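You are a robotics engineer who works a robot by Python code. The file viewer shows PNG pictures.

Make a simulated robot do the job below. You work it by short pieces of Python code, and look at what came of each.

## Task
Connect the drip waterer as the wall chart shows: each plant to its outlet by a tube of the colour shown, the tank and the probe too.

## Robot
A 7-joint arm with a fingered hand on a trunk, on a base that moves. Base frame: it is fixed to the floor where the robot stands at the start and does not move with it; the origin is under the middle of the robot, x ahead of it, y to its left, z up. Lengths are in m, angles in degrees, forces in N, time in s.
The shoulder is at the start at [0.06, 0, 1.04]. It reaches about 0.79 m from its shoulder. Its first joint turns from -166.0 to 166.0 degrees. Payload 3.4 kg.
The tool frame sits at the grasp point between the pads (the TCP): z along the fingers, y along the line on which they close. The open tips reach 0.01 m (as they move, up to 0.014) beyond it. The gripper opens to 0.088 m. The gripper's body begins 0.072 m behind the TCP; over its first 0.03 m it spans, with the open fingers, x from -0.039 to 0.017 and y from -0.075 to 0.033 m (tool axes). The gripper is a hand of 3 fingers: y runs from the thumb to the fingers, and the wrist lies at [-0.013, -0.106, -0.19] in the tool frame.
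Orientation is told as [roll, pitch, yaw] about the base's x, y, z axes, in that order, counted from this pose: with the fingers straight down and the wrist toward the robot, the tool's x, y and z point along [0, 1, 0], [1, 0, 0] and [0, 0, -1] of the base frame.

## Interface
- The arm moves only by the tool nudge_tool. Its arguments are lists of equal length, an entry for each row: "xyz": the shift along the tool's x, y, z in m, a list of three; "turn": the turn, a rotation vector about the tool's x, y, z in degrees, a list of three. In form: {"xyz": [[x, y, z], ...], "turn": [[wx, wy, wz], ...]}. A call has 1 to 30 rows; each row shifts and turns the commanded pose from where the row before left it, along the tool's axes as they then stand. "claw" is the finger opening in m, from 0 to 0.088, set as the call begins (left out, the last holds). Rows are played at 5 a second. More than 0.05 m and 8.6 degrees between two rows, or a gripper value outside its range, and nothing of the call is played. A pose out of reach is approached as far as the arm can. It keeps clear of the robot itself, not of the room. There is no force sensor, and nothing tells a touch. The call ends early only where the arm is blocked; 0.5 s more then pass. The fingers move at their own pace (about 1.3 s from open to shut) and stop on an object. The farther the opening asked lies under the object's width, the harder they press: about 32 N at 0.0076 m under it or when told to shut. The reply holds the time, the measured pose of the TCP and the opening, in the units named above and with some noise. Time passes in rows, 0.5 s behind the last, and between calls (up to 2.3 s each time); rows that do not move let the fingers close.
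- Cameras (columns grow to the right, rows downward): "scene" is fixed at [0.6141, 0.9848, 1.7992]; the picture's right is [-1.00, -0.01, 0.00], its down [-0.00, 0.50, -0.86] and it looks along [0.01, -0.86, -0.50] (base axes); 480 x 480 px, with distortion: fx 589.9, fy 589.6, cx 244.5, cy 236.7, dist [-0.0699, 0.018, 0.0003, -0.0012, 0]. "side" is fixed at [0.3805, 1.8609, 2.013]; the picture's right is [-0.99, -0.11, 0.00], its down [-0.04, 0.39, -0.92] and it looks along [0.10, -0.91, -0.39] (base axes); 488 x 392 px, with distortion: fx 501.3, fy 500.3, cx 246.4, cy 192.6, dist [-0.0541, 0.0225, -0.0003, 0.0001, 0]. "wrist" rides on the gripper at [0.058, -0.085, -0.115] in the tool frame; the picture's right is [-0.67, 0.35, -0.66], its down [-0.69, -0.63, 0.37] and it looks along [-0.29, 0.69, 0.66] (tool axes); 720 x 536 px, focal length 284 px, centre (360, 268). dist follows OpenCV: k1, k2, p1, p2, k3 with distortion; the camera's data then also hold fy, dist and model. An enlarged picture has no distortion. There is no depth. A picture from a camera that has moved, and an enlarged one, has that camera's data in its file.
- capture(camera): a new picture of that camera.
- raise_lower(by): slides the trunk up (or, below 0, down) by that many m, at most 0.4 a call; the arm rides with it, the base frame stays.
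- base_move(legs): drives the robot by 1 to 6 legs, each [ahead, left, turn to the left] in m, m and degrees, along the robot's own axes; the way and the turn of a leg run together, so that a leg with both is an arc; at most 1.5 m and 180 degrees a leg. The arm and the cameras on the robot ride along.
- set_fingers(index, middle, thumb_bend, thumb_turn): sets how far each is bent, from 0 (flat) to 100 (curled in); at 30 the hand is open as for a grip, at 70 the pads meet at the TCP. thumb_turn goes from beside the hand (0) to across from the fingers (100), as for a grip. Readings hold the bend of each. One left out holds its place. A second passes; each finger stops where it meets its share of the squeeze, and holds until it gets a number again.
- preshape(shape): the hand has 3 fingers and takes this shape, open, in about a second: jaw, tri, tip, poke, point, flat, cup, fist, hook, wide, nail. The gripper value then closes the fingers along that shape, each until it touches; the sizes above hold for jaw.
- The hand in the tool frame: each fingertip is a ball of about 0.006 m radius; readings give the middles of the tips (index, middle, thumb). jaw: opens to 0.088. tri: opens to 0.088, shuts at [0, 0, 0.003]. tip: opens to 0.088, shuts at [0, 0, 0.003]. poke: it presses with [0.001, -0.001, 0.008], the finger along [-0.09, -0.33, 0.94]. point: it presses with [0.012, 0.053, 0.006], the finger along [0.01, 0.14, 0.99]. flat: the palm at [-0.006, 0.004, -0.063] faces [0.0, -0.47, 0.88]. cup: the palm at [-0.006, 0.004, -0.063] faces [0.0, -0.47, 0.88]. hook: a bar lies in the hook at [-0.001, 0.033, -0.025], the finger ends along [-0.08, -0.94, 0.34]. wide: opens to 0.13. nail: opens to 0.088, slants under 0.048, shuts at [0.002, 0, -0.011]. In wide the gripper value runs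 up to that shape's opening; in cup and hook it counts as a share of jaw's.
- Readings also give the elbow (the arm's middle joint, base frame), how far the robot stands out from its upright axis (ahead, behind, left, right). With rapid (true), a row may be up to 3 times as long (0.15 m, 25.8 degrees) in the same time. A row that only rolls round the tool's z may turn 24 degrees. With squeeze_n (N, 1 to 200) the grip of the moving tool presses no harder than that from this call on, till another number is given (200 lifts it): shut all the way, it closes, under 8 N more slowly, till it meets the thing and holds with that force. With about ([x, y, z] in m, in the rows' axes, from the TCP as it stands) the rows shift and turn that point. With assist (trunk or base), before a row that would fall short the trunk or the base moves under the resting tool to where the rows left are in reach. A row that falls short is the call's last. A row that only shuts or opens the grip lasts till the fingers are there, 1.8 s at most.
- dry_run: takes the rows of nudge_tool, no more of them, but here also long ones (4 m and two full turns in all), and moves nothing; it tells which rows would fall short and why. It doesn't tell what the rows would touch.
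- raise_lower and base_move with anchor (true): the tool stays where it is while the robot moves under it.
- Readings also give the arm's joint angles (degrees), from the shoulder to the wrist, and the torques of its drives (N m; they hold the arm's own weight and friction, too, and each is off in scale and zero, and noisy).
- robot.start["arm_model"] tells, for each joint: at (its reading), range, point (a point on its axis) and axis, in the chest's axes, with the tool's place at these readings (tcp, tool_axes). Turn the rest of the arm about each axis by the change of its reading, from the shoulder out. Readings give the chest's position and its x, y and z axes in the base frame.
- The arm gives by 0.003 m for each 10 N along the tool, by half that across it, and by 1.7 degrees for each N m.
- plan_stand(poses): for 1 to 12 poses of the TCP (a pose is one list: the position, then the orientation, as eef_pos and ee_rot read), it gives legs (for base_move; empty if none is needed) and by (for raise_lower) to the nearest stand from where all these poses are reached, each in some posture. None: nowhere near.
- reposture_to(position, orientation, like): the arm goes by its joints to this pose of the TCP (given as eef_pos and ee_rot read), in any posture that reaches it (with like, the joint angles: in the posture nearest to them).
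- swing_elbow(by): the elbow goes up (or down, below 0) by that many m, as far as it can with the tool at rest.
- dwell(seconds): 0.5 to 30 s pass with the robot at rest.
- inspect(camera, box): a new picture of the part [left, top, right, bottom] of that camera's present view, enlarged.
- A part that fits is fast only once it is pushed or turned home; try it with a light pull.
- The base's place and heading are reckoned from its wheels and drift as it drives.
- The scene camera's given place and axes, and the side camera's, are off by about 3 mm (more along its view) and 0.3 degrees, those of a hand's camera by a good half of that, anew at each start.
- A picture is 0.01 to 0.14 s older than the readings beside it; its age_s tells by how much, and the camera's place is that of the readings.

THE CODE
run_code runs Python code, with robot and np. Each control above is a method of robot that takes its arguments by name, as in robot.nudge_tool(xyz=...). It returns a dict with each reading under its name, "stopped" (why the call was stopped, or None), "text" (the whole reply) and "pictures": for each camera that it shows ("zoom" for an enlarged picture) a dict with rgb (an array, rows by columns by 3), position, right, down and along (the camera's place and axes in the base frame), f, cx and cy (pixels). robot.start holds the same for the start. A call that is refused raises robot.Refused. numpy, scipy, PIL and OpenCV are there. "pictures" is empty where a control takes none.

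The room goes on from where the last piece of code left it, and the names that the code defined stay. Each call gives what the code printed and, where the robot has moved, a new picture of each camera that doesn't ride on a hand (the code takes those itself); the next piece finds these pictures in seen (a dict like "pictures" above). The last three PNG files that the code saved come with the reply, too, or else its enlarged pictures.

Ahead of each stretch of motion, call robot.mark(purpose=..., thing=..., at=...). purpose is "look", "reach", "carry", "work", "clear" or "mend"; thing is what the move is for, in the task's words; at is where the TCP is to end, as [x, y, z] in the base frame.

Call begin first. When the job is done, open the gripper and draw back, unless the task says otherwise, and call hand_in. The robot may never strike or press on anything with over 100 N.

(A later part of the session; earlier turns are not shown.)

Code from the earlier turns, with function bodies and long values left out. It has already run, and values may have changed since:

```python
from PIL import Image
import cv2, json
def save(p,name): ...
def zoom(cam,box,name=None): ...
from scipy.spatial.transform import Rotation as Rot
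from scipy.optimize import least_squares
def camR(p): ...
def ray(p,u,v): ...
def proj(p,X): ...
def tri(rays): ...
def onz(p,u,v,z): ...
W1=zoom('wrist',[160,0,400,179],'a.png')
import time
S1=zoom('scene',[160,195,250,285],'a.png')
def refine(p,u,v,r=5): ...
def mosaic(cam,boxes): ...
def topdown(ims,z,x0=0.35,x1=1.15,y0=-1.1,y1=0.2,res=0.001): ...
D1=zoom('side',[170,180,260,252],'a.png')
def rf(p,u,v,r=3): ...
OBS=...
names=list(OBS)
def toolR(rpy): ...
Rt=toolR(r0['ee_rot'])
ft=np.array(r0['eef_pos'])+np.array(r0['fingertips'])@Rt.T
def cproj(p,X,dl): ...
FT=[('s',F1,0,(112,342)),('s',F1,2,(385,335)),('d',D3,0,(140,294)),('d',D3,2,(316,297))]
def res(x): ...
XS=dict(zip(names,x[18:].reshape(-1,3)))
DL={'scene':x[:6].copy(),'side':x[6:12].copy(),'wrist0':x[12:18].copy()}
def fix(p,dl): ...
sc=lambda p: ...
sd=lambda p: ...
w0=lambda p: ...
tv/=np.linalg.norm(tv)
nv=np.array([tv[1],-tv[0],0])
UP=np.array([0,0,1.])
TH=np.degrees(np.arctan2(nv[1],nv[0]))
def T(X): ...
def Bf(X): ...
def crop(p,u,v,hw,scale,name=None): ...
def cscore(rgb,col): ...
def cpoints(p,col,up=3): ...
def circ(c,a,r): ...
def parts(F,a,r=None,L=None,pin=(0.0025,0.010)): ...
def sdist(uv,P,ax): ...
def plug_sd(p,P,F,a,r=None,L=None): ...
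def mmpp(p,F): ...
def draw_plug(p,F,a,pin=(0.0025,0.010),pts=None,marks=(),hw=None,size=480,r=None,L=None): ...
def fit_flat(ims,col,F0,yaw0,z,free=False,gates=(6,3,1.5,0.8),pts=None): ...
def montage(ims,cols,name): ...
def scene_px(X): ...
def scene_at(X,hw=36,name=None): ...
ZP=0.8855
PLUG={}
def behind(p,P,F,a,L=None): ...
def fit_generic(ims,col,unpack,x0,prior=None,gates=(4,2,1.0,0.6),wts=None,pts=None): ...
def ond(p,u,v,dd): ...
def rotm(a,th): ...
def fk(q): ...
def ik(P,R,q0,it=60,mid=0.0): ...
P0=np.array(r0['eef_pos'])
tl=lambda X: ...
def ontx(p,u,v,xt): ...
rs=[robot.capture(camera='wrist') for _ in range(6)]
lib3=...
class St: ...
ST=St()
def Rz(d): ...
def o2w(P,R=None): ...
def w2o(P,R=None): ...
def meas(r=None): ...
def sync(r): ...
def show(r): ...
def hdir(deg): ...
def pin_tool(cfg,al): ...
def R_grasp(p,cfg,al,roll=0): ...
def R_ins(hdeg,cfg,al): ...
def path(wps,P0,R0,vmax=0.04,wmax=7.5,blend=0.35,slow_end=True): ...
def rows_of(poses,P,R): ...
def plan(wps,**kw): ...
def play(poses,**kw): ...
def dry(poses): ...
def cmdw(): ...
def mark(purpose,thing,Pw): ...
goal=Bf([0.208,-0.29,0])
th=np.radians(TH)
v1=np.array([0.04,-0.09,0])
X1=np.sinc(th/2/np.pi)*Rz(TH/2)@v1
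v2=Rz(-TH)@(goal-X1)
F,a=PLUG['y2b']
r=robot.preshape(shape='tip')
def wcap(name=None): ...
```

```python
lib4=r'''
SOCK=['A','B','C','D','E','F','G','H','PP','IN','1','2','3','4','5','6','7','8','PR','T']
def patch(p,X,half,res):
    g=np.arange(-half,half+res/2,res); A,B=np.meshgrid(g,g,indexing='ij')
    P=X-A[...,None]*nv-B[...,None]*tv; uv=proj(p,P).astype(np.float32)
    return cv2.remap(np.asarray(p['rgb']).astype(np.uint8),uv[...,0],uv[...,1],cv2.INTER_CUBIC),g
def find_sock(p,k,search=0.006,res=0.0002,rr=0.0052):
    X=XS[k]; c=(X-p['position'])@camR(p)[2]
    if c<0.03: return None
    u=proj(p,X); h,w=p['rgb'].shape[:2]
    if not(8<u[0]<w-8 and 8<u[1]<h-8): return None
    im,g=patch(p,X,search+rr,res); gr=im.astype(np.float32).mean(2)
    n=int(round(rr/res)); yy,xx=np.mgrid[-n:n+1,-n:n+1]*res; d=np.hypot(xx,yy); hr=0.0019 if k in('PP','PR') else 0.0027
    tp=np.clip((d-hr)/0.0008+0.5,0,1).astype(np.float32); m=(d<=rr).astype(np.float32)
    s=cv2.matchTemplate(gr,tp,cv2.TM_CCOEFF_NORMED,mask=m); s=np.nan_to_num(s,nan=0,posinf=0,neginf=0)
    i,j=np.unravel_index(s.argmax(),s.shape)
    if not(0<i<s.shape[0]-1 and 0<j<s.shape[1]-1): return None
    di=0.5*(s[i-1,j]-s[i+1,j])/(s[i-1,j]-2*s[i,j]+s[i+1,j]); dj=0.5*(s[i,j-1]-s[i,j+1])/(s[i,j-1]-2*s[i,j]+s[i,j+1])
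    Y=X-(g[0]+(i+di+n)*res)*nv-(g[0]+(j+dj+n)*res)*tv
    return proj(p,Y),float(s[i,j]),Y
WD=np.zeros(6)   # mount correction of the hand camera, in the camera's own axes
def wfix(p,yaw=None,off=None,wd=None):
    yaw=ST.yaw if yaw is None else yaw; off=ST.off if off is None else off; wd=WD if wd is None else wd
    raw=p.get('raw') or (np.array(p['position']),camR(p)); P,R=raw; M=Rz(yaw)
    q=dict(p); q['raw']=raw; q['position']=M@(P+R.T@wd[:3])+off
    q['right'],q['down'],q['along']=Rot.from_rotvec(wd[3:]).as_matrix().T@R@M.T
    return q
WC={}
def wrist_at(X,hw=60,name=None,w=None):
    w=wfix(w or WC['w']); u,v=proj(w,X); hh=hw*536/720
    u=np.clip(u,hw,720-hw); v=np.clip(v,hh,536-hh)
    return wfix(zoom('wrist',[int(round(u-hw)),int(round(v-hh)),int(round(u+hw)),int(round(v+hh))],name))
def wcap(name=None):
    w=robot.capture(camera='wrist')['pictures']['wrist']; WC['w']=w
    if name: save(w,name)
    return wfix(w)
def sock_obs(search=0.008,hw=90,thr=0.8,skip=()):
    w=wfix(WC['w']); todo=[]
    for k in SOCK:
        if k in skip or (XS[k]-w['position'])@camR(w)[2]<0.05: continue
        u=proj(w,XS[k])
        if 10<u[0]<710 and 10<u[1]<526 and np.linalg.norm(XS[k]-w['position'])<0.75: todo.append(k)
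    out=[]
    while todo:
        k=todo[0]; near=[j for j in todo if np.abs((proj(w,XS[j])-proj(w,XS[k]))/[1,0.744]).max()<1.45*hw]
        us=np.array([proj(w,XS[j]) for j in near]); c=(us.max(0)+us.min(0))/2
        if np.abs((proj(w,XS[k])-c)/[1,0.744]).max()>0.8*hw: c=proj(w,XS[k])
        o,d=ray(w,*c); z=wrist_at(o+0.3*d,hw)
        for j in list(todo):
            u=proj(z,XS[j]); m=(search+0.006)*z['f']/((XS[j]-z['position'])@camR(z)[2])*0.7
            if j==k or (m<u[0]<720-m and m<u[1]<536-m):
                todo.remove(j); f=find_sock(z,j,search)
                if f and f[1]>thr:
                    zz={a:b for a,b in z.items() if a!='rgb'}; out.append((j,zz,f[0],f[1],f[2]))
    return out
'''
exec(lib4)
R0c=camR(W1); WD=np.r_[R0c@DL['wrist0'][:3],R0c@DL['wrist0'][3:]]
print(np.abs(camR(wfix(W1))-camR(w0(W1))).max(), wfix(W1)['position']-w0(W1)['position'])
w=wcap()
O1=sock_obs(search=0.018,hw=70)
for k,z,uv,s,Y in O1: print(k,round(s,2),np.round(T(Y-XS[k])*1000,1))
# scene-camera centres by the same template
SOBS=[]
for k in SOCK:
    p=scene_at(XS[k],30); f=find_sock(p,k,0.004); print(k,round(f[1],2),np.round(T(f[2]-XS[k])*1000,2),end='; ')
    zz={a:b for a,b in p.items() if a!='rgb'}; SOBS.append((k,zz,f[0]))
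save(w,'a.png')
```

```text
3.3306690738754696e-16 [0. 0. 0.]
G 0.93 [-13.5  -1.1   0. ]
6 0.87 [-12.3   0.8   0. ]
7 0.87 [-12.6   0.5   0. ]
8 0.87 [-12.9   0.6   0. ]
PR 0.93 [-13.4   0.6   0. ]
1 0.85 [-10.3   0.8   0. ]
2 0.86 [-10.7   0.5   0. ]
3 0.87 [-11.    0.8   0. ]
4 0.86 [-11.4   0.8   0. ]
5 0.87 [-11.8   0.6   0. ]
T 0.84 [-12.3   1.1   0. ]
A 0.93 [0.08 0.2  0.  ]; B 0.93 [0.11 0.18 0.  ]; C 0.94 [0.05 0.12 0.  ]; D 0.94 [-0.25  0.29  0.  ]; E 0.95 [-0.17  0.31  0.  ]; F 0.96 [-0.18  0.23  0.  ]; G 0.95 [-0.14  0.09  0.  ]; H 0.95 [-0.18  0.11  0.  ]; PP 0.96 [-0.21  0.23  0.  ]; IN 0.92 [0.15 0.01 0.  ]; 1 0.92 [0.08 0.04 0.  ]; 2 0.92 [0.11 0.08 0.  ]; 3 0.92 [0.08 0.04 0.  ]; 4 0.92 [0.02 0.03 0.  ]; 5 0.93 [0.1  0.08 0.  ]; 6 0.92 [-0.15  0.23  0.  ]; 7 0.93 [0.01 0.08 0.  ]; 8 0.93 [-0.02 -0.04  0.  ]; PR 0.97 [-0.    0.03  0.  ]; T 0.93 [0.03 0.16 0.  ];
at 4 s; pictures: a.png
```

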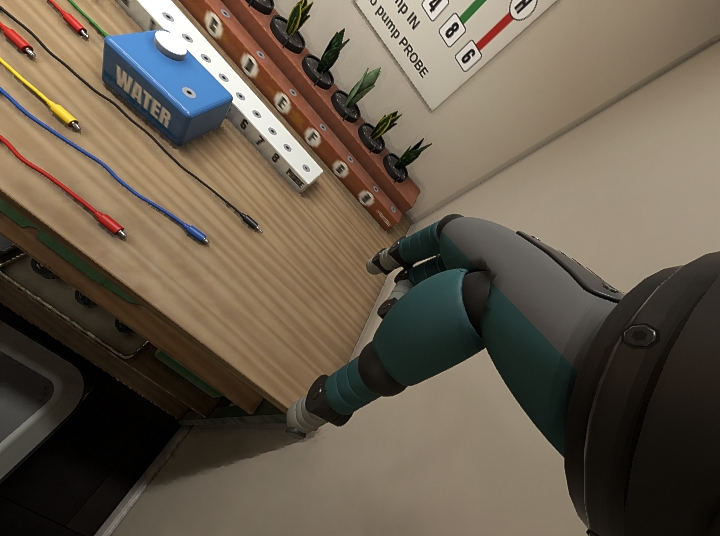

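```python
lib5=r'''
def strip(p): return {a:b for a,b in p.items() if a!='rgb'}
def add_view(obs,stand):
    if obs: VIEWS.append({'stand':stand,'raw':obs[0][1]['raw'],'k':[o[0] for o in obs],'xy':np.array([[(o[2][0]-o[1]['cx'])/o[1]['f'],(o[2][1]-o[1]['cy'])/o[1]['f']] for o in obs]),'sig':np.array([0.5/o[1]['f'] for o in obs])})
def run_ba(verbose=True,keep=14):
    global WD
    V=VIEWS if len(VIEWS)<=keep else VIEWS[:keep//2]+VIEWS[-keep//2:]
    stands=sorted({v['stand'] for v in V}); nn=len(names); ix={k:i for i,k in enumerate(names)}
    x0=np.r_[DL['scene'],DL['side'],WD,np.array([XS[k] for k in names]).ravel(),np.array([STANDS[s] for s in stands]).ravel(),np.array([v.get('e',np.zeros(6)) for v in V]).ravel()]
    a=18+3*nn; b=a+3*len(stands)
    def cres(P,R,X,xy,sig):
        c=(X-P)@R.T; e=c[:,:2]/c[:,2:]-xy; s=np.hypot(sig,0.00012/c[:,2]); e=(e/s[:,None]).ravel(); return np.sign(e)*3*np.sqrt(np.log1p((e/3)**2))
    def f(x):
        X=x[18:a].reshape(-1,3); S=dict(zip(stands,x[a:b].reshape(-1,3))); E=x[b:].reshape(-1,6); r=[]
        r.append(x[:18]/np.r_[[.003]*3,[.0052]*3,[.003]*3,[.0052]*3,[.002]*3,[.003]*3])
        for i,c in enumerate(('scene','side')):
            P,R,ks,xy,sig=FIXOBS[c]; d=x[6*i:6*i+6]; Pc,Rc=P+d[:3],R@rotm_v(d[3:]).T
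            r.append(cres(Pc,Rc,X[[ix[k] for k in ks]],xy,sig))
            r.append(cres(Pc,Rc,*FTOBS[c]))
        Rw=rotm_v(x[15:18]).T
        for v,e in zip(V,E):
            s=S[v['stand']]; M=rotm(UP,s[2]); P,R=v['raw']
            r.append(cres(M@(P+R.T@x[12:15])+[s[0],s[1],0]+e[:3],Rw@R@M.T@rotm_v(e[3:]).T,X[[ix[k] for k in v['k']]],v['xy'],v['sig']))
            r.append(e/np.r_[[.0003]*3,[.0008]*3])
        for s in stands: r.append(S[s]/([.0003,.0003,.0005] if s==0 else [.1,.1,.1]))
        for g,sg in GRP: z=X[[ix[k] for k in g],2]; r.append((z-z.mean())/sg)
        r.append((X-XINIT).ravel()/0.05)
        return np.concatenate(r)
    so=least_squares(f,x0,method='lm',x_scale=1e-3,max_nfev=4000); x=so.x
    DL['scene'],DL['side'],WD=x[:6].copy(),x[6:12].copy(),x[12:18].copy()
    for k,P in zip(names,x[18:a].reshape(-1,3)): XS[k]=P.copy()
    for s,v in zip(stands,x[a:b].reshape(-1,3)): STANDS[s]=v.copy()
    for v,e in zip(V,x[b:].reshape(-1,6)): v['e']=e.copy()
    s=STANDS[ST.stand]; ST.yaw=np.degrees(s[2]); ST.off=np.array([s[0],s[1],0])
    sd_=np.sqrt(np.diag(np.linalg.pinv(so.jac.T@so.jac)))
    if verbose:
        print('cost',round(so.cost,1),'n',len(so.fun)-len(x),'WD',np.round(WD[:3]*1000,2),np.round(np.degrees(WD[3:]),2),'+-',np.round(sd_[12:15]*1000,2),'yaw',round(ST.yaw,2),'off',np.round(ST.off*1000,1))
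        print(' A',T(XS['A']),'IN',T(XS['IN']),'T',T(XS['T']),'pin z',round(np.mean([XS[k][2] for k in GRP[2][0]]),4),'sd z',round(sd_[20]*1000,2),'view e',np.round(V[-1]['e'][:3]*1000,2),np.round(np.degrees(V[-1]['e'][3:]),2))
def rotm_v(v):
    n=np.linalg.norm(v); return np.eye(3) if n<1e-12 else rotm(v/n,n)
def base_now():
    x,y,h=ST.last['robot x, y, heading']; c=np.array(ST.last['chest position']); ax=np.array(ST.last['chest axes'])[0]
    return T(o2w(np.array([x,y,0])))[:2],round(np.degrees(np.arctan2(ax[1],ax[0]))+ST.yaw-TH,2),round(c[2],4)
'''
exec(lib5)
nxy=lambda p,u,v:[(u-p['cx'])/p['f'],(v-p['cy'])/p['f']]
FIXOBS={}
so_=[(k,nxy(p,*uv),0.4/p['f']) for k,p,uv in SOBS]+[(k,nxy(*o),1.5/o[0]['f']) for k in names if k.endswith('a') for c,o in OBS[k] if c=='s']
do_=[(k,nxy(*o),(1.5 if k.endswith('a') else 0.5)/o[0]['f']) for k in names for c,o in OBS[k] if c=='d']
for c,o,p in(('scene',so_,S1),('side',do_,D1)): FIXOBS[c]=(np.array(p['position']),camR(p),[a[0] for a in o],np.array([a[1] for a in o]),np.array([a[2] for a in o]))
FTOBS={c:(np.array([ft[i] for cc,p,i,uv in FT if cc==s]),np.array([nxy(p,*uv) for cc,p,i,uv in FT if cc==s]),np.array([4/p['f'] for cc,p,i,uv in FT if cc==s])) for c,s in(('scene','s'),('side','d'))}
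GRP=((['A','B','C','D','E','F','G','H','PP'],0.00005),(['IN','1','2','3','4','5','6','7','8','PR'],0.00005),([k for k in names if k.endswith('a')],0.0006))
XINIT=np.array([XS[k] for k in names])
wo=[(k,nxy(*o),(1.5 if k.endswith('a') else 0.5)/o[0]['f']) for k in names for c,o in OBS[k] if c=='w']
VIEWS=[{'stand':0,'raw':(np.array(W1['position']),camR(W1)),'k':[a[0] for a in wo],'xy':np.array([a[1] for a in wo]),'sig':np.array([a[2] for a in wo])}]
STANDS={0:np.zeros(3),1:np.zeros(3)}; ST.stand=1
add_view(O1,1); t=time.time(); run_ba(); print(time.time()-t, base_now())
w=wcap(); O1=sock_obs(search=0.004,hw=60,thr=0.75)
print([(k,round(s,2),np.round(T(Y-XS[k])*1000,1)[:2].tolist()) for k,z,uv,s,Y in O1])
VIEWS.pop(); add_view(O1,1); run_ba(); print(base_now())
save(w,'a.png')
```

```text
cost 13.6 n 204 WD [-1.3   0.65  0.24] [ 0.13 -0.01 -0.05] +- [1.3  1.77 1.33] yaw 0.53 off [  6.7 -10.6   0. ]
 A [0.9814 0.0235 0.9304] IN [ 0.8467 -0.1052  0.9204] T [ 0.713  -0.3133  0.9554] pin z 0.8857 sd z 1.86 view e [ 0.   -0.   -0.03] [0.01 0.01 0.  ]
2.3801190853118896 (array([ 0.2132, -0.2907]), np.float64(-0.14), np.float64(1.0405))
[('F', 0.89, [0.6, -0.1]), ('G', 0.9, [0.4, -0.1]), ('6', 0.85, [0.1, 0.1]), ('7', 0.86, [0.1, -0.0]), ('8', 0.86, [0.2, -0.0]), ('PR', 0.92, [0.2, -0.1]), ('H', 0.9, [0.3, -0.0]), ('1', 0.84, [0.2, -0.0]), ('2', 0.85, [0.1, -0.0]), ('3', 0.85, [0.2, 0.0]), ('4', 0.85, [0.2, 0.0]), ('5', 0.85, [0.1, -0.1]), ('T', 0.83, [0.1, 0.0])]
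cost 13.8 n 208 WD [-1.22  0.62  0.26] [ 0.13 -0.02 -0.05] +- [1.29 1.77 1.33] yaw 0.54 off [  6.7 -10.6   0. ]
 A [0.9814 0.0235 0.9305] IN [ 0.8467 -0.1052  0.9204] T [ 0.713  -0.3132  0.9554] pin z 0.8857 sd z 1.85 view e [ 0.   -0.   -0.03] [0.01 0.01 0.  ]
(array([ 0.2133, -0.2907]), np.float64(-0.13), np.float64(1.0405))
at 4 s; pictures: a.png
```

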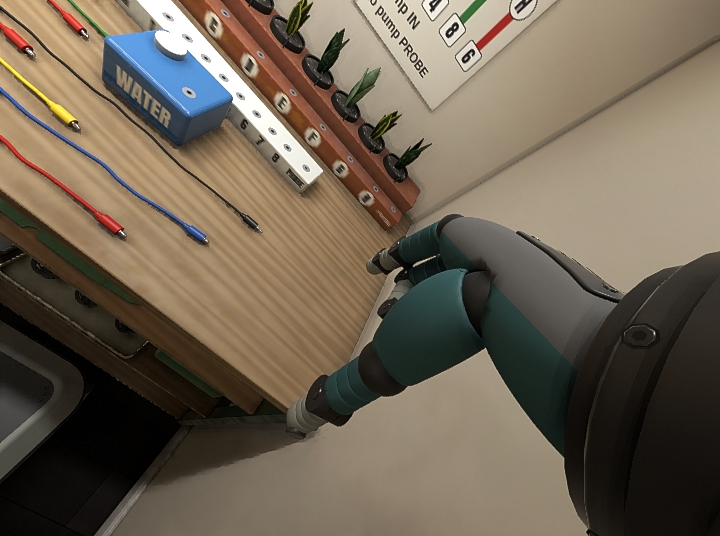

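```python
lib6=r'''
def hand_model(gap):
    s=gap/0.088; V=lambda *a:np.array(a,float); L=lambda a,b:V(*a)*(1-s)+V(*b)*s
    it,ip,im=L((0.0005,0.006,0.003),(0.001,0.0485,0.002)),L((0.004,0.026,-0.026),(0.004,0.0355,-0.029)),V(0.009,0.022,-0.067)
    idp=L((0.002,0.013,-0.008),(0.002,0.043,-0.010))
    tt,ti,tm,tb=L((0,-0.007,0.003),(0,-0.050,0.001)),L((0,-0.016,-0.011),(0,-0.0457,-0.014)),L((0,-0.029,-0.036),(0,-0.037,-0.040)),V(0,-0.03,-0.068)
    caps=[('itip',it,it,0.006),('index',it*0.3+idp*0.7,idp,0.0068),('index',idp,ip,0.0075),('index',ip,im,0.0085),('ttip',tt,tt,0.007),('thumb',tt*0.3+ti*0.7,ti,0.008),('thumb',ti,tm,0.009),('thumb',tm*0.8+tb*0.2,tb,0.0135),
     ('mid',V(-0.007,-0.001,-0.038),V(-0.009,0.010,-0.027),0.007),('mid',V(-0.009,0.010,-0.027),V(-0.013,0.030,-0.032),0.008),('mid',V(-0.013,0.030,-0.032),V(-0.016,0.024,-0.068),0.0085),
     ('palm',V(0.003,0.012,-0.075),V(0,-0.035,-0.10),0.016),('palm',V(-0.018,0.012,-0.075),V(-0.023,-0.035,-0.10),0.016),
     ('flange',V(-0.013,-0.056,-0.124),V(-0.013,-0.08,-0.155),0.037),('wrist',V(-0.013,-0.106,-0.19),V(-0.013,-0.106,-0.19),0.048),('cam',V(0.062,-0.095,-0.126),V(0.062,-0.095,-0.126),0.024),('cam',V(0.062,-0.095,-0.126),V(0.01,-0.07,-0.125),0.01)]
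    C=[];Rr=[];N=[]
    for n,a,b,r in caps:
        for u in (np.linspace(0,1,5) if np.linalg.norm(a-b)>0 else [0]): C.append(a+(b-a)*u);Rr.append(r);N.append(n)
    return np.array(C),np.array(Rr),N
BOX={'table':(0.476,1.2,-0.76,2,0,0.8795),'pump':(0.813,0.886,-0.517,-0.075,0,0.9204),'tank':(0.67,0.785,-0.34,-0.203,0,0.9555),'cap':(0.728,0.768,-0.264,-0.224,0,0.967),
'ledge':(0.958,1.004,-0.731,0.125,0,0.9305),'box':(1.004,1.103,-0.731,0.125,0,0.963),'pots':(1.005,1.1,-0.68,0.07,0,0.996),'plants':(1.025,1.09,-0.67,0.06,0,1.09),'wall':(1.11,2,-2,2,0,3),'rwall':(-1,2,-2,-0.76,0,3)}
DONE={}
def clear(P,R,gap,skip=(),n=4,extra=None):
    C,Rr,N=hand_model(gap); X=T(P+C@R.T); B=dict(BOX)
    for k in DONE:
        d,t,z=T(XS[k]); B['plug'+k]=(d-.006,d+.006,t-.006,t+.006,0,z+0.032); B['tube'+k]=(d-.004,d+.004,t-.004,t+.004,0,z+0.06)
    if extra is not None: X=np.vstack([X,T(extra[0])]);Rr=np.r_[Rr,extra[1]];N=N+['arm']*len(extra[1])
    out={}
    for k,b in B.items():
        if k in skip: continue
        lo,hi=np.array(b[::2]),np.array(b[1::2]); q=np.maximum(lo-X,X-hi); d=np.linalg.norm(np.maximum(q,0),axis=1)+np.minimum(q.max(1),0)-Rr
        for nm in set(N):
            m=min(d[i] for i in range(len(N)) if N[i]==nm)
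            if not(k=='table' and nm in('itip','ttip','index','thumb')): out[nm+'-'+k]=round(float(m)*1000,1)
    return sorted(out.items(),key=lambda a:a[1])[:n]
def chest(r=None,shift=(0,0,0)):
    r=r or ST.last; U,_,V=np.linalg.svd(np.array(r['chest axes']).T); P,R=o2w(np.array(r['chest position']),U@V); return P+Bf(shift),R
def reach(P,R,shift=(0,0,0),q0=None):
    c,Rc=chest(shift=shift); q,e=ik(Rc.T@(P-c),Rc.T@R,ST.last['joint angles'] if q0 is None else q0,it=150)
    wr=P+R@np.array([-0.013,-0.106,-0.19]); dist=np.linalg.norm(wr-(c+Rc@np.array([0.0608,0,0])))
    return round(dist,3),np.round(q).astype(int).tolist(),round(e,4)
def simpath(poses,gap,shift=(0,0,0),skip=()):
    c,Rc=chest(shift=shift); q=np.array(ST.last['joint angles']); worst={};mx=0
    for Po,Ro in poses:
        P,R=o2w(Po,Ro); q,e=ik(Rc.T@(P-c),Rc.T@R,q,it=30); mx=max(mx,e); pts=c+fk(q)[2]@Rc.T
        arm=np.array([pts[3]+(pts[5]-pts[3])*u for u in np.linspace(0,0.8,5)])
        for k,v in clear(P,R,gap,skip,extra=(arm,[0.05]*5)): worst[k]=min(worst.get(k,999),v)
    return len(poses),sorted(worst.items(),key=lambda a:a[1])[:5],np.round(q).astype(int).tolist(),round(mx,4)
TIPZ=0.003; GB=0.013   # tips' middle lies TIPZ along the tool; the pinch is GB behind the plug's face
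def tcp_for(G,R): return G-R[:,2]*TIPZ
'''
exec(lib6)
ZP=0.8857; ZT=ZP-0.0061
F,a=PLUG['y2b']; G=F-GB*a
for al in(30,35,40,45):
    R=R_grasp(a,-1,al); print(al,clear(tcp_for(G,R),R,0.028),reach(tcp_for(G,R),R))
for al in(30,35,40):
  for h in(10,30,50,70):
    R=R_ins(h,-1,al); P=tcp_for(XS['F']+UP*GB,R); print(al,h,clear(P,R,0.024),reach(P,R))
```

```text
30 [('thumb-pump', -7.0), ('mid-ledge', -1.0), ('index-ledge', -0.4), ('ttip-pump', 6.7)] (np.float64(0.546), [8, 61, 14, 51, -59, 40, 23], 0.0)
35 [('thumb-pump', -8.6), ('mid-ledge', -1.1), ('index-ledge', -0.4), ('ttip-pump', 6.7)] (np.float64(0.546), [8, 63, 19, 51, -71, 44, 28], 0.0)
40 [('thumb-pump', -9.5), ('mid-ledge', -1.2), ('index-ledge', -0.5), ('cam-pump', 0.1)] (np.float64(0.546), [10, 65, 26, 50, -83, 49, 31], 0.0)
45 [('cam-pump', -11.5), ('thumb-pump', -9.5), ('mid-ledge', -1.3), ('index-ledge', -0.5)] (np.float64(0.547), [11, 68, 33, 50, -94, 54, 33], 0.0)
30 10 [('ttip-ledge', 6.2), ('itip-ledge', 7.6), ('thumb-ledge', 10.2), ('index-ledge', 11.6)] (np.float64(0.527), [31, 66, 44, 61, 57, -37, -13], 0.0)
30 30 [('ttip-ledge', 6.2), ('itip-ledge', 7.6), ('itip-box', 8.0), ('itip-pots', 9.0)] (np.float64(0.529), [41, 68, 49, 60, 58, -14, -30], 0.0)
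30 50 [('itip-box', 3.3), ('itip-pots', 4.3), ('index-box', 4.7), ('index-pots', 5.7)] (np.float64(0.563), [28, 72, 15, 37, 58, 27, -12], 0.0)
30 70 [('index-box', -4.4), ('index-pots', -3.4), ('mid-box', -1.2), ('mid-pots', -0.2)] (np.float64(0.62), [27, 82, 8, 17, 59, 51, -13], 0.0414)
35 10 [('ttip-ledge', 6.3), ('itip-ledge', 7.6), ('thumb-ledge', 11.0), ('index-ledge', 12.1)] (np.float64(0.535), [19, 60, 21, 57, 83, -29, -21], 0.0)
35 30 [('ttip-ledge', 6.3), ('itip-ledge', 7.6), ('itip-box', 8.0), ('itip-pots', 9.0)] (np.float64(0.535), [13, 59, -6, 57, 77, 6, -7], 0.0001)
35 50 [('itip-box', 3.3), ('itip-pots', 4.3), ('index-box', 4.4), ('index-pots', 5.4)] (np.float64(0.565), [26, 71, 11, 35, 49, 28, -3], 0.0001)
35 70 [('index-box', -4.8), ('index-pots', -3.9), ('mid-box', -1.5), ('mid-pots', -0.5)] (np.float64(0.619), [26, 81, 6, 17, 55, 50, -11], 0.0402)
40 10 [('ttip-ledge', 6.3), ('itip-ledge', 7.6), ('thumb-ledge', 11.7), ('index-ledge', 12.6)] (np.float64(0.544), [-19, 82, -78, 52, 69, 27, 71], 0.0)
40 30 [('ttip-ledge', 6.3), ('itip-ledge', 7.6), ('itip-box', 7.9), ('itip-pots', 8.9)] (np.float64(0.541), [6, 61, -20, 53, 55, 12, 23], 0.0)
40 50 [('itip-box', 3.3), ('index-box', 4.0), ('itip-pots', 4.3), ('index-pots', 5.0)] (np.float64(0.568), [23, 71, 7, 31, 41, 30, 6], 0.0)
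40 70 [('index-pots', -4.6), ('index-box', -4.5), ('mid-box', -1.8), ('mid-pots', -0.8)] (np.float64(0.618), [25, 79, 5, 17, 50, 49, -9], 0.0392)
at 4 s; pictures: none, as the robot has not moved
```

```python
F,a=PLUG['y2b']; G=F-GB*a; CFG,AL=-1,25
R=R_grasp(a,CFG,AL); P=tcp_for(G,R)
ps=plan([(P+UP*0.11-nv*0.03,R),(P+UP*0.058,R,2)])
print(simpath(ps,0.024)); d=dry(ps); print(d)
if d.startswith('every'):
    mark('reach','yellow tube',P); r=play(ps,claw=0.024)
    w=wcap('a.png'); wrist_at(G+UP*0.02,110,'b.png'); H2=scene_at(P+UP*0.07,36,'c.png')
```

```text
(17, [('itip-ledge', 17.8), ('index-ledge', 19.5), ('ttip-pump', 21.3), ('thumb-pump', 26.8), ('itip-pump', 74.3)], [12, 58, 22, 47, -53, 46, 14], 0.0001)
every row is in reach
t 8.7 stopped None TCP(dtz) [ 0.9198 -0.387   0.9464] off cmd mm [-0.6 -0.1  0.2] deg [-0.   0.  -0.1] gap 0.0227
  q [10.7, 57.0, 19.3, 46.7, -49.5, 45.1, 13.1] tq [0.48, -12.4, 1.51, -7.08, -0.18, -0.26, 0.02] elbow [ 0.5044 -0.3235  1.1553] tips [[0.0013, 0.0177, 0.0031], [-0.007, -0.0027, -0.0395], [-0.0007, -0.0177, 0.0027]] [58.0, 93.0, 60.0, 100.0]
at 9 s; pictures: scene, side, a.png, b.png, c.png
```

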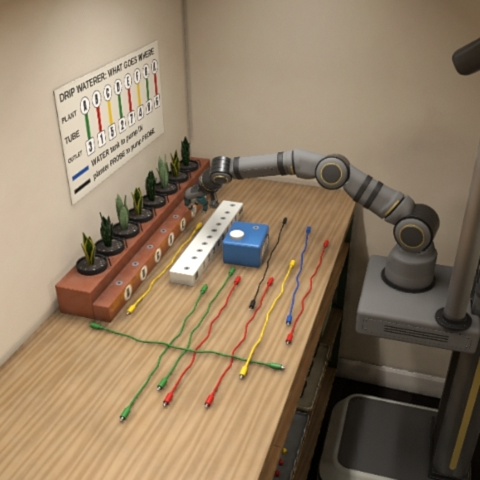

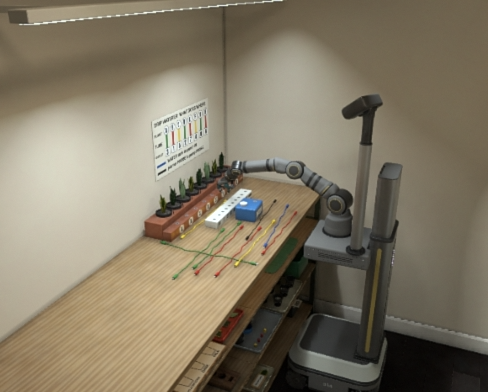

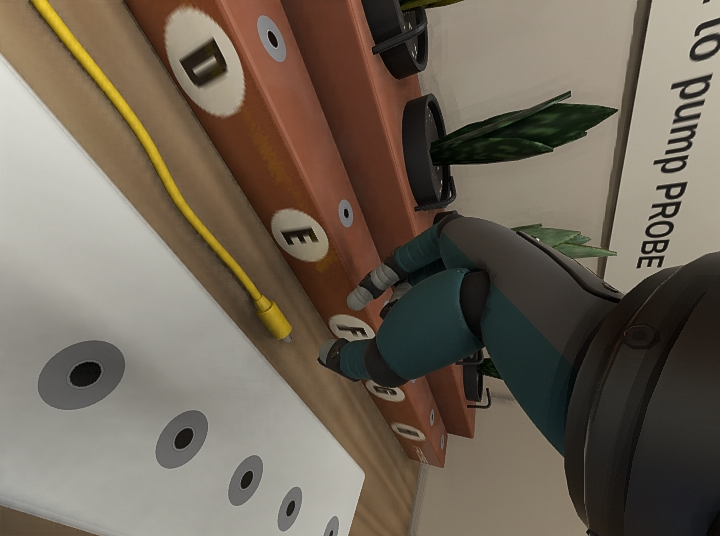

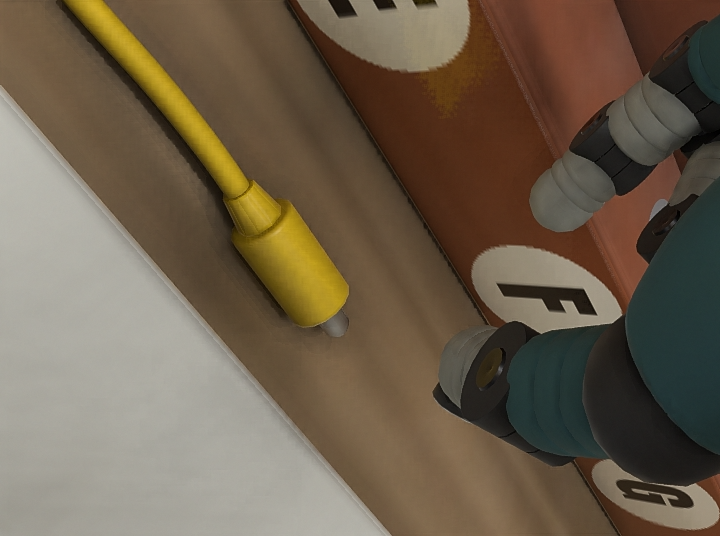

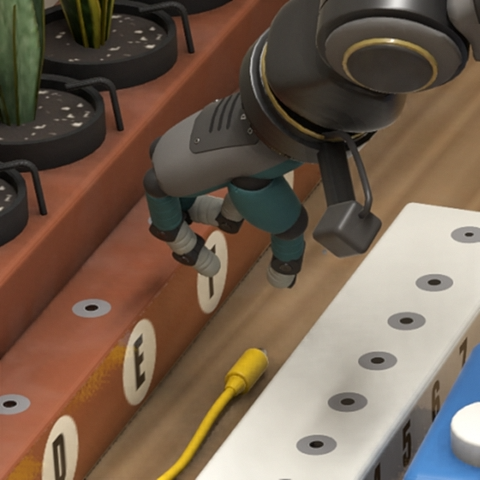

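```python
O=sock_obs(search=0.005,hw=80,thr=0.8)
print([(k,round(s,2),np.round(T(Y-XS[k])*1000,1)[:2].tolist()) for k,z,uv,s,Y in O])
add_view(O,1); run_ba()
Pw,Rw=o2w(*meas())
tips=Pw+np.array(ST.last['fingertips'])@Rw.T
WZ=wrist_at(Pw-0.02*Rw[:,2],75); SZ=scene_at(Pw-0.02*Rw[:,2],22)
def drawballs(p,C,Rr,col=(0,255,255)):
    im=np.ascontiguousarray(p['rgb']).astype(np.uint8).copy()
    for c,r in zip(C,Rr):
        d=c-p['position']; L=np.linalg.norm(d); d/=L
        pts=proj(p,circ(c-d*r*r/L,d,r*np.sqrt(1-(r/L)**2))); cv2.polylines(im,[(pts*16).astype(np.int32)],True,col,1,cv2.LINE_AA,4)
    return im
Image.fromarray(drawballs(WZ,tips,[.006,.006,.0068])).save('a.png')
Image.fromarray(drawballs(SZ,tips,[.006,.006,.0068])).save('b.png')
```

```text
[('D', 0.85, [-0.3, -1.9]), ('E', 0.84, [0.1, -0.3]), ('H', 0.91, [1.1, 2.1]), ('PP', 0.91, [1.5, 2.2]), ('5', 0.85, [2.2, -0.7]), ('6', 0.83, [2.0, -0.3]), ('7', 0.83, [2.1, -0.0]), ('8', 0.83, [2.1, 0.2])]
cost 18.2 n 224 WD [-0.51  0.95 -0.56] [ 0.03 -0.    0.04] +- [0.99 1.37 1.18] yaw 0.59 off [  5.4 -12.1   0. ]
 A [0.9827 0.0216 0.93  ] IN [ 0.8476 -0.107   0.9199] T [ 0.7136 -0.3152  0.955 ] pin z 0.8854 sd z 1.09 view e [-0.06  0.08 -0.  ] [ 0.05 -0.02 -0.01]
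at 9 s; pictures: a.png, b.png
```

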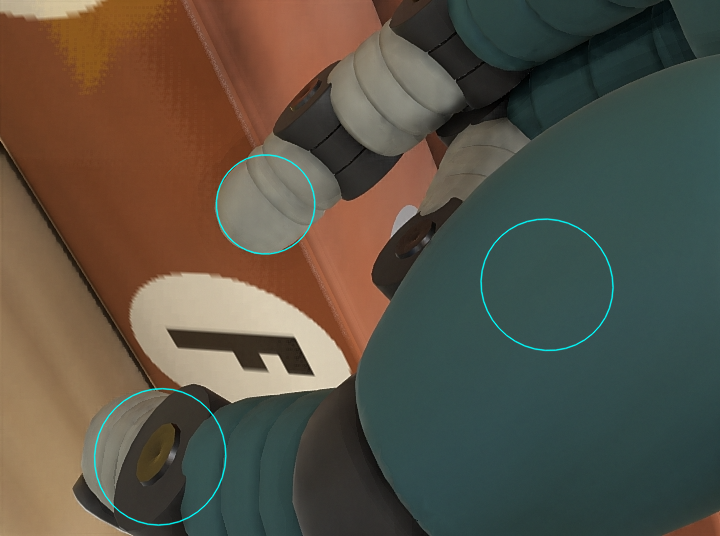

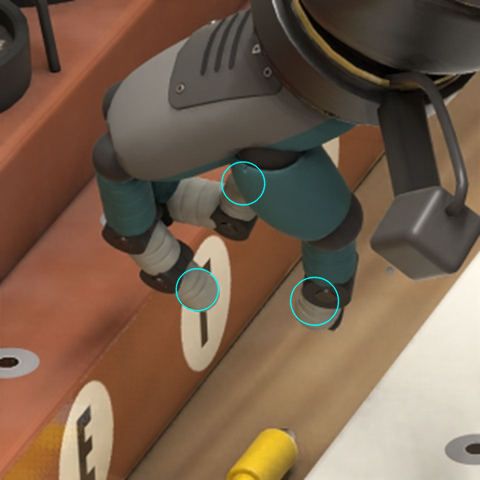

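```python
tl=lambda X:Rw.T@(X-Pw)
for nm,a_,b_ in[('iDIP',(165,265),(337,128)),('iPIP',(130,229),(478,32)),('tIP',(326,294),(190,468)),('tmid',(334,222),(400,470)),('mDIP',(234,220),(432,262))]:
    X,e=tri([ray(SZ,*a_),ray(WZ,*b_)]); print(nm,tl(X),np.round(e,4))
print('mPIP',ontx.__name__)
def ontx2(p,u,v,xt):
    o,d=ray(p,u,v); ex=Rw[:,0]; return tl(o+d*(xt-(o-Pw)@ex)/(d@ex))
print('iMCP',ontx2(SZ,112,158,0.009),'mPIP',ontx2(SZ,165,192,-0.013),'cam',ontx2(SZ,424,232,0.06),mmpp(SZ,Pw))
def cscore(rgb,col):
    a=cv2.GaussianBlur(np.asarray(rgb).astype(np.float32),(0,0),0.7); R,G,B=a[...,0],a[...,1],a[...,2]; s=R+G+B+8
    if col=='g': return np.minimum((G-R)/s-0.035,(G-B)/s-0.085)
    if col=='r': return (R-G)/s-0.29
    if col=='y': return np.minimum(np.minimum((G-B)/s-0.255,(R-B)/s-0.30),(G-0.62*R)/s)
    if col=='b': return np.minimum((B-R)/s-0.08,(B-G)/s-0.06)
    if col=='k': return np.minimum((85-np.maximum(R,G))/300,(16-(R-B))/100)
def fit3d(ims,col,F0,a0,gates=(4,2,1,0.6),sp=20,sa=20,flat=False,pts=None,extra=None):
    e1=np.cross(a0,[0,0,1.]) if abs(a0[2])<0.9 else np.cross(a0,nv); e1/=np.linalg.norm(e1); e2=np.cross(a0,e1)
    def un(x):
        a=a0+np.radians(x[3]*3)*e1+np.radians(x[4]*3)*e2; a/=np.linalg.norm(a)
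        return F0-0.012*a0+x[:3]/1000+0.012*a,a,None,None
    def pr(x):
        r=np.r_[x[:3]/sp,x[3:]*3/sa]
        if flat: r=np.r_[r,un(x)[1][2]/0.02]
        if extra: r=np.r_[r,extra(*un(x)[:2])]
        return r
    x,used,so=fit_generic(ims,col,un,np.zeros(5),prior=pr,gates=gates,pts=pts); F,a,_,_=un(x)
    return F,a,used
F,a=PLUG['y2b']
wz=wrist_at(F-0.012*a,60); sz=scene_at(F-0.012*a,20)
F,a,used=fit3d([wz,sz],'y',F,a,flat=True); print(T(F),T(a))
montage([draw_plug(wz,F,a,pts=used[0]),draw_plug(sz,F,a,pts=used[1])],2,'a.png')
w=wfix(WC['w']); print('pump back edge',T(onz(w,0,57,XS['5'][2])),T(onz(w,362,468,XS['5'][2])),'ledge foot',T(onz(w,122,0,ZT)),T(onz(w,300,283,ZT)))
```

```text
iDIP [ 0.0028  0.0244 -0.0082] [0.0001 0.0001]
iPIP [ 0.0045  0.0299 -0.0281] [0.0015 0.0015]
tIP [ 0.0022 -0.0237 -0.0073] [0.0013 0.0013]
tmid [ 0.0111 -0.0387 -0.0517] [0.0004 0.0004]
mDIP [-0.0033  0.0014 -0.0267] [0.0001 0.0001]
mPIP ontx
iMCP [ 0.009   0.0255 -0.0637] mPIP [-0.013   0.0271 -0.0215] cam [ 0.06   -0.0947 -0.1211] 0.2846375368847316
[ 0.9215 -0.4041  0.8853] [-0.0071 -0.9997 -0.0224]
pump back edge [ 0.8855 -0.2531  0.9199] [ 0.884  -0.5111  0.9199] ledge foot [ 0.961  -0.2275  0.8796] [ 0.962  -0.3968  0.8796]
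at 9 s; pictures: a.png
```

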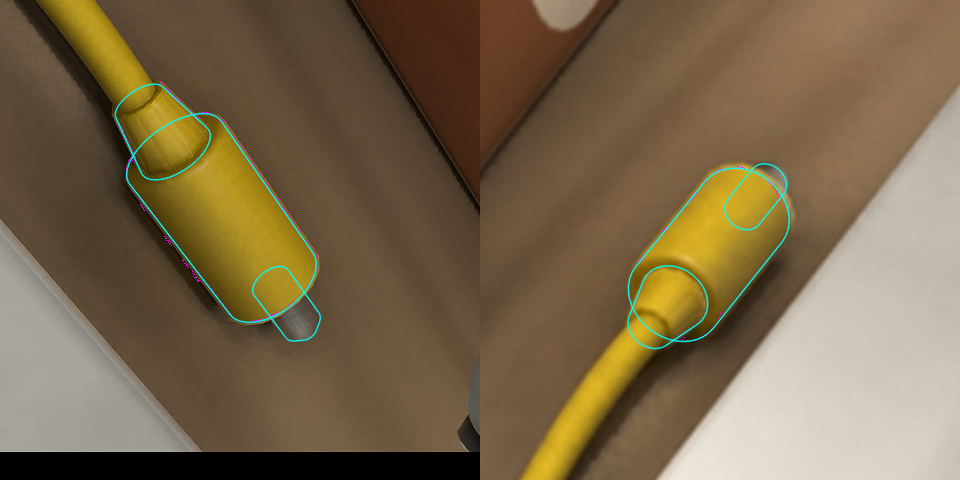

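```python
for xt in(0,0.003,0.006):
    print(xt,'tmid',ontx2(SZ,334,222,xt),ontx2(WZ,405,470,xt),'tIP',ontx2(SZ,326,294,xt),ontx2(WZ,190,468,xt),'iPIP',ontx2(SZ,130,229,xt),ontx2(WZ,478,32,xt))
WZ2=wrist_at(Pw+Rw@np.array([0,-0.02,-0.02]),120)
def hand_model(gap):
    s=(gap-0.0227)/(0.088-0.0227); V=lambda *a:np.array(a,float); L=lambda a,b:V(*a)*(1-s)+V(*b)*s
    it,ip,im=L((0.0013,0.0177,0.0031),(0.001,0.0485,0.002)),L((0.0045,0.030,-0.0275),(0.004,0.0355,-0.029)),V(0.009,0.0255,-0.064)
    idp=L((0.0028,0.0244,-0.0082),(0.002,0.043,-0.010))
    tt,ti,tm,tb=L((-0.0007,-0.0177,0.003),(0,-0.050,0.001)),L((0.001,-0.0235,-0.009),(0,-0.0457,-0.014)),L(TM,(0,-0.037,-0.040)),V(0,-0.02,-0.064)
    caps=[('itip',it,it,0.006),('index',it*0.3+idp*0.7,idp,0.0065),('index',idp,ip,0.007),('index',ip,im,0.0075),('ttip',tt,tt,0.0068),('thumb',tt*0.3+ti*0.7,ti,0.0072),('thumb',ti,tm,0.008),('thumb',tm*0.6+tb*0.4,tb,0.012),
     ('mid',V(-0.007,-0.002,-0.039),V(-0.008,0.005,-0.026),0.0065),('mid',V(-0.008,0.005,-0.026),V(-0.013,0.027,-0.023),0.007),('mid',V(-0.013,0.027,-0.023),V(-0.016,0.024,-0.064),0.0075),
     ('palm',V(0.003,0.012,-0.075),V(0,-0.035,-0.10),0.016),('palm',V(-0.018,0.012,-0.075),V(-0.023,-0.035,-0.10),0.016),
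     ('flange',V(-0.013,-0.056,-0.124),V(-0.013,-0.08,-0.155),0.037),('wrist',V(-0.013,-0.106,-0.19),V(-0.013,-0.106,-0.19),0.048),('cam',V(0.062,-0.095,-0.123),V(0.062,-0.095,-0.123),0.021),('cam',V(0.062,-0.095,-0.123),V(0.01,-0.07,-0.125),0.01)]
    C=[];Rr=[];N=[]
    for n,a,b,r in caps:
        for u in (np.linspace(0,1,5) if np.linalg.norm(a-b)>0 else [0]): C.append(a+(b-a)*u);Rr.append(r);N.append(n)
    return np.array(C),np.array(Rr),N
TM=(0.001,-0.032,-0.036)
C,Rr,N=hand_model(0.0227)
Image.fromarray(drawballs(WZ2,(Pw+C@Rw.T)[:42],Rr[:42])).save('a.png')
Image.fromarray(drawballs(scene_at(Pw-0.05*Rw[:,2],30),Pw+C@Rw.T,Rr)).save('b.png')
```

```text
0 tmid [-0.     -0.0321 -0.0373] [-0.     -0.0278 -0.0375] tIP [-0.     -0.0226 -0.0025] [ 0.     -0.0214 -0.0055] iPIP [ 0.      0.0337 -0.0192] [ 0.      0.0365 -0.0241]
0.003 tmid [ 0.003  -0.0339 -0.0414] [ 0.003  -0.0306 -0.0413] tIP [ 0.003  -0.0245 -0.0067] [ 0.003  -0.0245 -0.0109] iPIP [ 0.003   0.0316 -0.0234] [ 0.003   0.0304 -0.0286]
0.006 tmid [ 0.006  -0.0358 -0.0455] [ 0.006  -0.0335 -0.0451] tIP [ 0.006  -0.0264 -0.0109] [ 0.006  -0.0277 -0.0163] iPIP [ 0.006   0.0296 -0.0276] [ 0.006   0.0244 -0.0331]
at 9 s; pictures: a.png, b.png
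```

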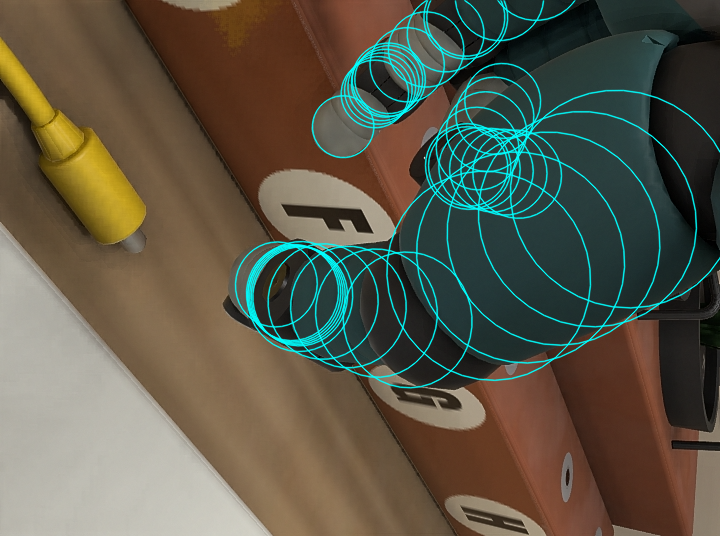

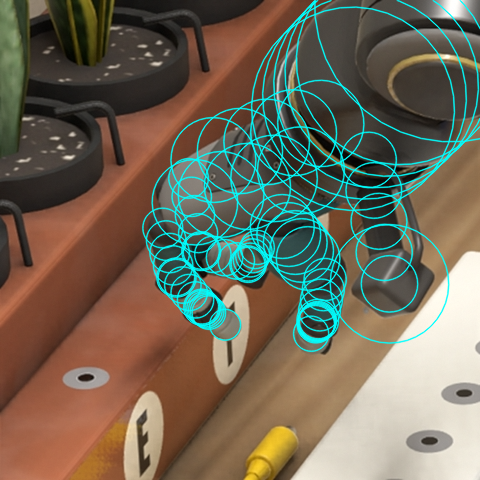

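```python
TM=(0.001,-0.0315,-0.0375)
BOX.update({'table':(0.476,1.2,-0.76,2,0,0.8793),'pump':(0.813,0.885,-0.518,-0.077,0,0.920),'ledge':(0.9605,1.005,-0.733,0.123,0,0.930),'box':(1.005,1.104,-0.733,0.123,0,0.963),'pots':(1.006,1.1,-0.68,0.07,0,0.996)})
ZP=0.8854; ZT=0.8793
PLUG['y2b']=(F,a); af=a*[1,1,0]; af/=np.linalg.norm(af); G=F-GB*a; G[2]=ZP
for al in(20,25):
  for psi in(0,-6,-12):
    for dd in(0,0.001,0.002):
        R=Rz(psi)@R_grasp(af,-1,al); P=tcp_for(G+dd*nv,R); print(al,psi,dd,clear(P,R,0.019,n=3),reach(P,R)[0])
```

```text
20 0 0 [('thumb-pump', -1.7), ('index-ledge', 1.6), ('mid-ledge', 4.4)] 0.548
20 0 0.001 [('thumb-pump', -0.8), ('index-ledge', 0.6), ('mid-ledge', 3.4)] 0.549
20 0 0.002 [('index-ledge', -0.4), ('thumb-pump', 0.1), ('mid-ledge', 2.4)] 0.55
20 -6 0 [('thumb-pump', -0.1), ('index-ledge', 0.2), ('mid-ledge', 4.9)] 0.553
20 -6 0.001 [('index-ledge', -0.8), ('thumb-pump', 0.8), ('mid-ledge', 3.9)] 0.554
20 -6 0.002 [('index-ledge', -1.8), ('thumb-pump', 1.7), ('mid-ledge', 2.9)] 0.555
20 -12 0 [('index-ledge', -0.8), ('thumb-pump', 1.8), ('mid-ledge', 5.7)] 0.56
20 -12 0.001 [('index-ledge', -1.8), ('thumb-pump', 2.7), ('mid-ledge', 4.7)] 0.561
20 -12 0.002 [('index-ledge', -2.8), ('thumb-pump', 3.7), ('mid-ledge', 3.7)] 0.562
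25 0 0 [('thumb-pump', -2.2), ('index-ledge', 1.6), ('mid-ledge', 4.4)] 0.546
25 0 0.001 [('thumb-pump', -1.3), ('index-ledge', 0.6), ('mid-ledge', 3.4)] 0.547
25 0 0.002 [('index-ledge', -0.4), ('thumb-pump', -0.3), ('mid-ledge', 2.4)] 0.548
25 -6 0 [('thumb-pump', -0.2), ('index-ledge', -0.0), ('mid-ledge', 4.6)] 0.554
25 -6 0.001 [('index-ledge', -1.0), ('thumb-pump', 0.8), ('mid-ledge', 3.6)] 0.555
25 -6 0.002 [('index-ledge', -2.0), ('thumb-pump', 1.8), ('mid-ledge', 2.6)] 0.556
25 -12 0 [('index-ledge', -1.3), ('thumb-pump', 2.1), ('mid-ledge', 5.1)] 0.563
25 -12 0.001 [('index-ledge', -2.3), ('thumb-pump', 3.1), ('mid-ledge', 4.1)] 0.564
25 -12 0.002 [('index-ledge', -3.3), ('mid-ledge', 3.1), ('thumb-pump', 4.1)] 0.565
at 9 s; pictures: none, as the robot has not moved
```

```python
CFG,AL=-1,24
R=Rz(-6)@R_grasp(af,CFG,AL); P=tcp_for(G+UP*0.0003,R)
ps=plan([(P+UP*0.035,R,1.5),(P,R,4)])
mark('reach','yellow tube',P); r=play(ps,claw=0.0195)
def look(col,F,a,name='a.png',flat=False,gates=(4,2,1,0.6),hw=55,**kw):
    wcap(); wz=wrist_at(F-0.008*a,hw); sz=scene_at(F-0.008*a,20)
    F,a,used=fit3d([wz,sz],col,F,a,gates=gates,flat=flat,**kw)
    Pw,Rw=o2w(*meas()); tips=Pw+np.array(ST.last['fingertips'])@Rw.T
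    ims=[]
    for p,u in zip((wz,sz),used):
        q=dict(p); q['rgb']=drawballs(p,tips[[0,2]],[.006,.0068],(255,255,0)); ims.append(draw_plug(q,F,a,pts=u,hw=26/mmpp(p,F)))
    montage(ims,2,name)
    mid=(tips[0]+tips[2])/2; s=(F-mid)@a
    print('plug F',T(F),'axis',T(a),'| in tool F',Rw.T@(F-Pw),'axis',Rw.T@a,'| tips behind face',round(s*1000,1),'axis minus tips mid (tool mm)',np.round(Rw.T@(F-s*a-mid)*1000,1),'tips z',tips[[0,2],2])
    return F,a,wz,sz
F,a,wz,sz=look('y',F,a,flat=True)
```

```text
t 10.4 stopped None TCP(dtz) [ 0.9224 -0.3886  0.8907] off cmd mm [0.6 1.3 2.3] deg [-0.  -0.1  0.3] gap 0.0194
  q [8.0, 63.1, 14.6, 45.1, -51.3, 42.6, 22.0] tq [0.27, -11.59, 1.13, -6.05, -0.12, -0.07, 0.03] elbow [ 0.5168 -0.319   1.1268] tips [[0.0001, 0.0159, 0.0036], [-0.007, -0.0027, -0.0395], [-0.0003, -0.0164, 0.002]] [60.0, 93.0, 61.0, 100.0]
plug F [ 0.9218 -0.4061  0.8844] axis [-0.028  -0.9996  0.0101] | in tool F [-0.0134  0.0013  0.0128] axis [-0.9148  0.0782  0.3963] | tips behind face 16.3 axis minus tips mid (tool mm) [1.6 0.3 3.6] tips z [0.8874 0.889 ]
at 10 s; pictures: scene, side, a.png
```

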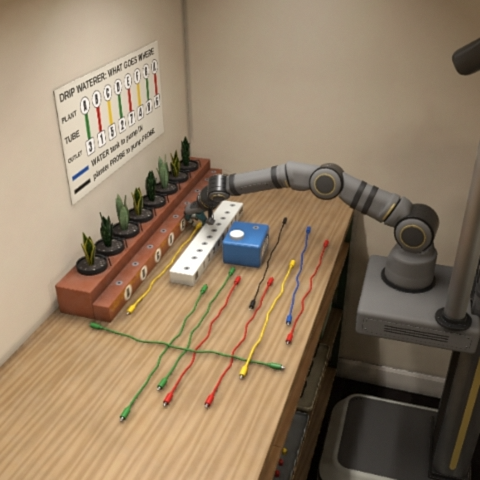

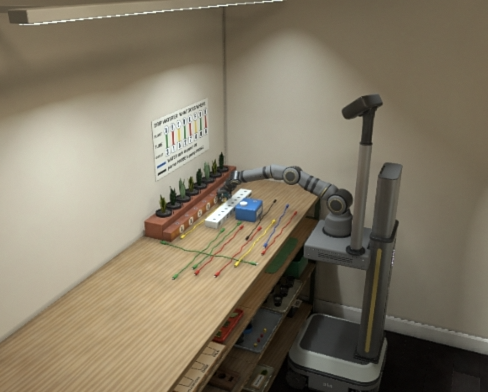

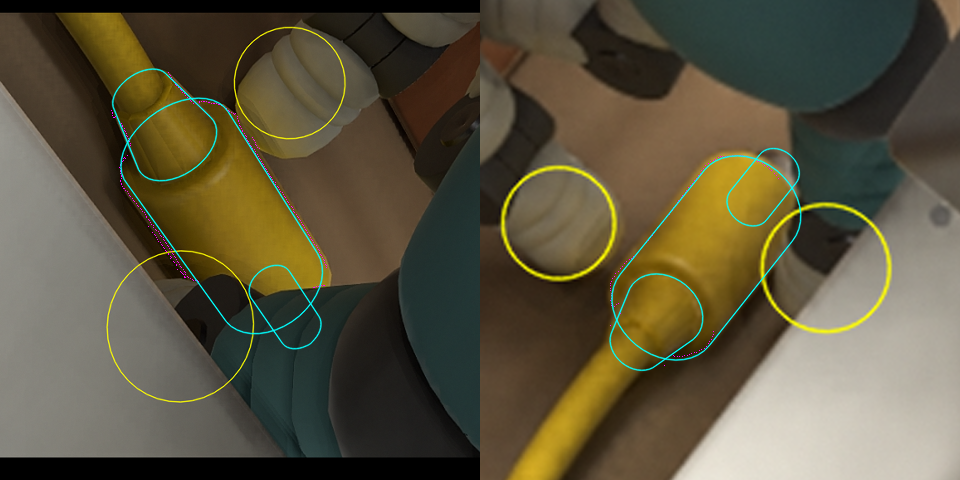

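```python
print(wz['raw'][0], meas()[0]+meas()[1]@(Rt.T@(np.array(W1['position'])-P0)), wz['age_s'])
r=robot.dwell(seconds=0.5); ST.last=r; show(r)
F,a,wz,sz=look('y',F,a,flat=True)
print(wz['raw'][0], meas()[0]+meas()[1]@(Rt.T@(np.array(W1['position'])-P0)), wz['age_s'])
w=wcap('b.png'); _=scene_at(F+UP*0.03,26,'c.png')
```

```text
[ 0.7238 -0.5005  0.9715] [ 0.7244 -0.5023  0.9731] 0.124
t 10.9 stopped None TCP(dtz) [ 0.9225 -0.3885  0.8906] off cmd mm [0.7 1.3 2.2] deg [-0.  -0.1  0.3] gap 0.0194
  q [8.0, 63.3, 14.6, 44.8, -51.2, 42.7, 21.8] tq [0.58, -10.98, 0.85, -6.07, -0.13, 0.0, 0.02] elbow [ 0.5158 -0.3168  1.1276] tips [[0.0001, 0.0159, 0.0036], [-0.007, -0.0027, -0.0395], [-0.0003, -0.0164, 0.002]] [60.0, 93.0, 61.0, 100.0]
plug F [ 0.9217 -0.4055  0.8847] axis [-0.0243 -0.9997 -0.0006] | in tool F [-0.0131  0.001   0.0123] axis [-0.9102  0.0818  0.4061] | tips behind face 15.8 axis minus tips mid (tool mm) [ 1.4 -0.1  3.1] tips z [0.8873 0.8889]
[ 0.724  -0.5006  0.9715] [ 0.7245 -0.5023  0.973 ] 0.099
at 11 s; pictures: scene, side, a.png, b.png, c.png
```

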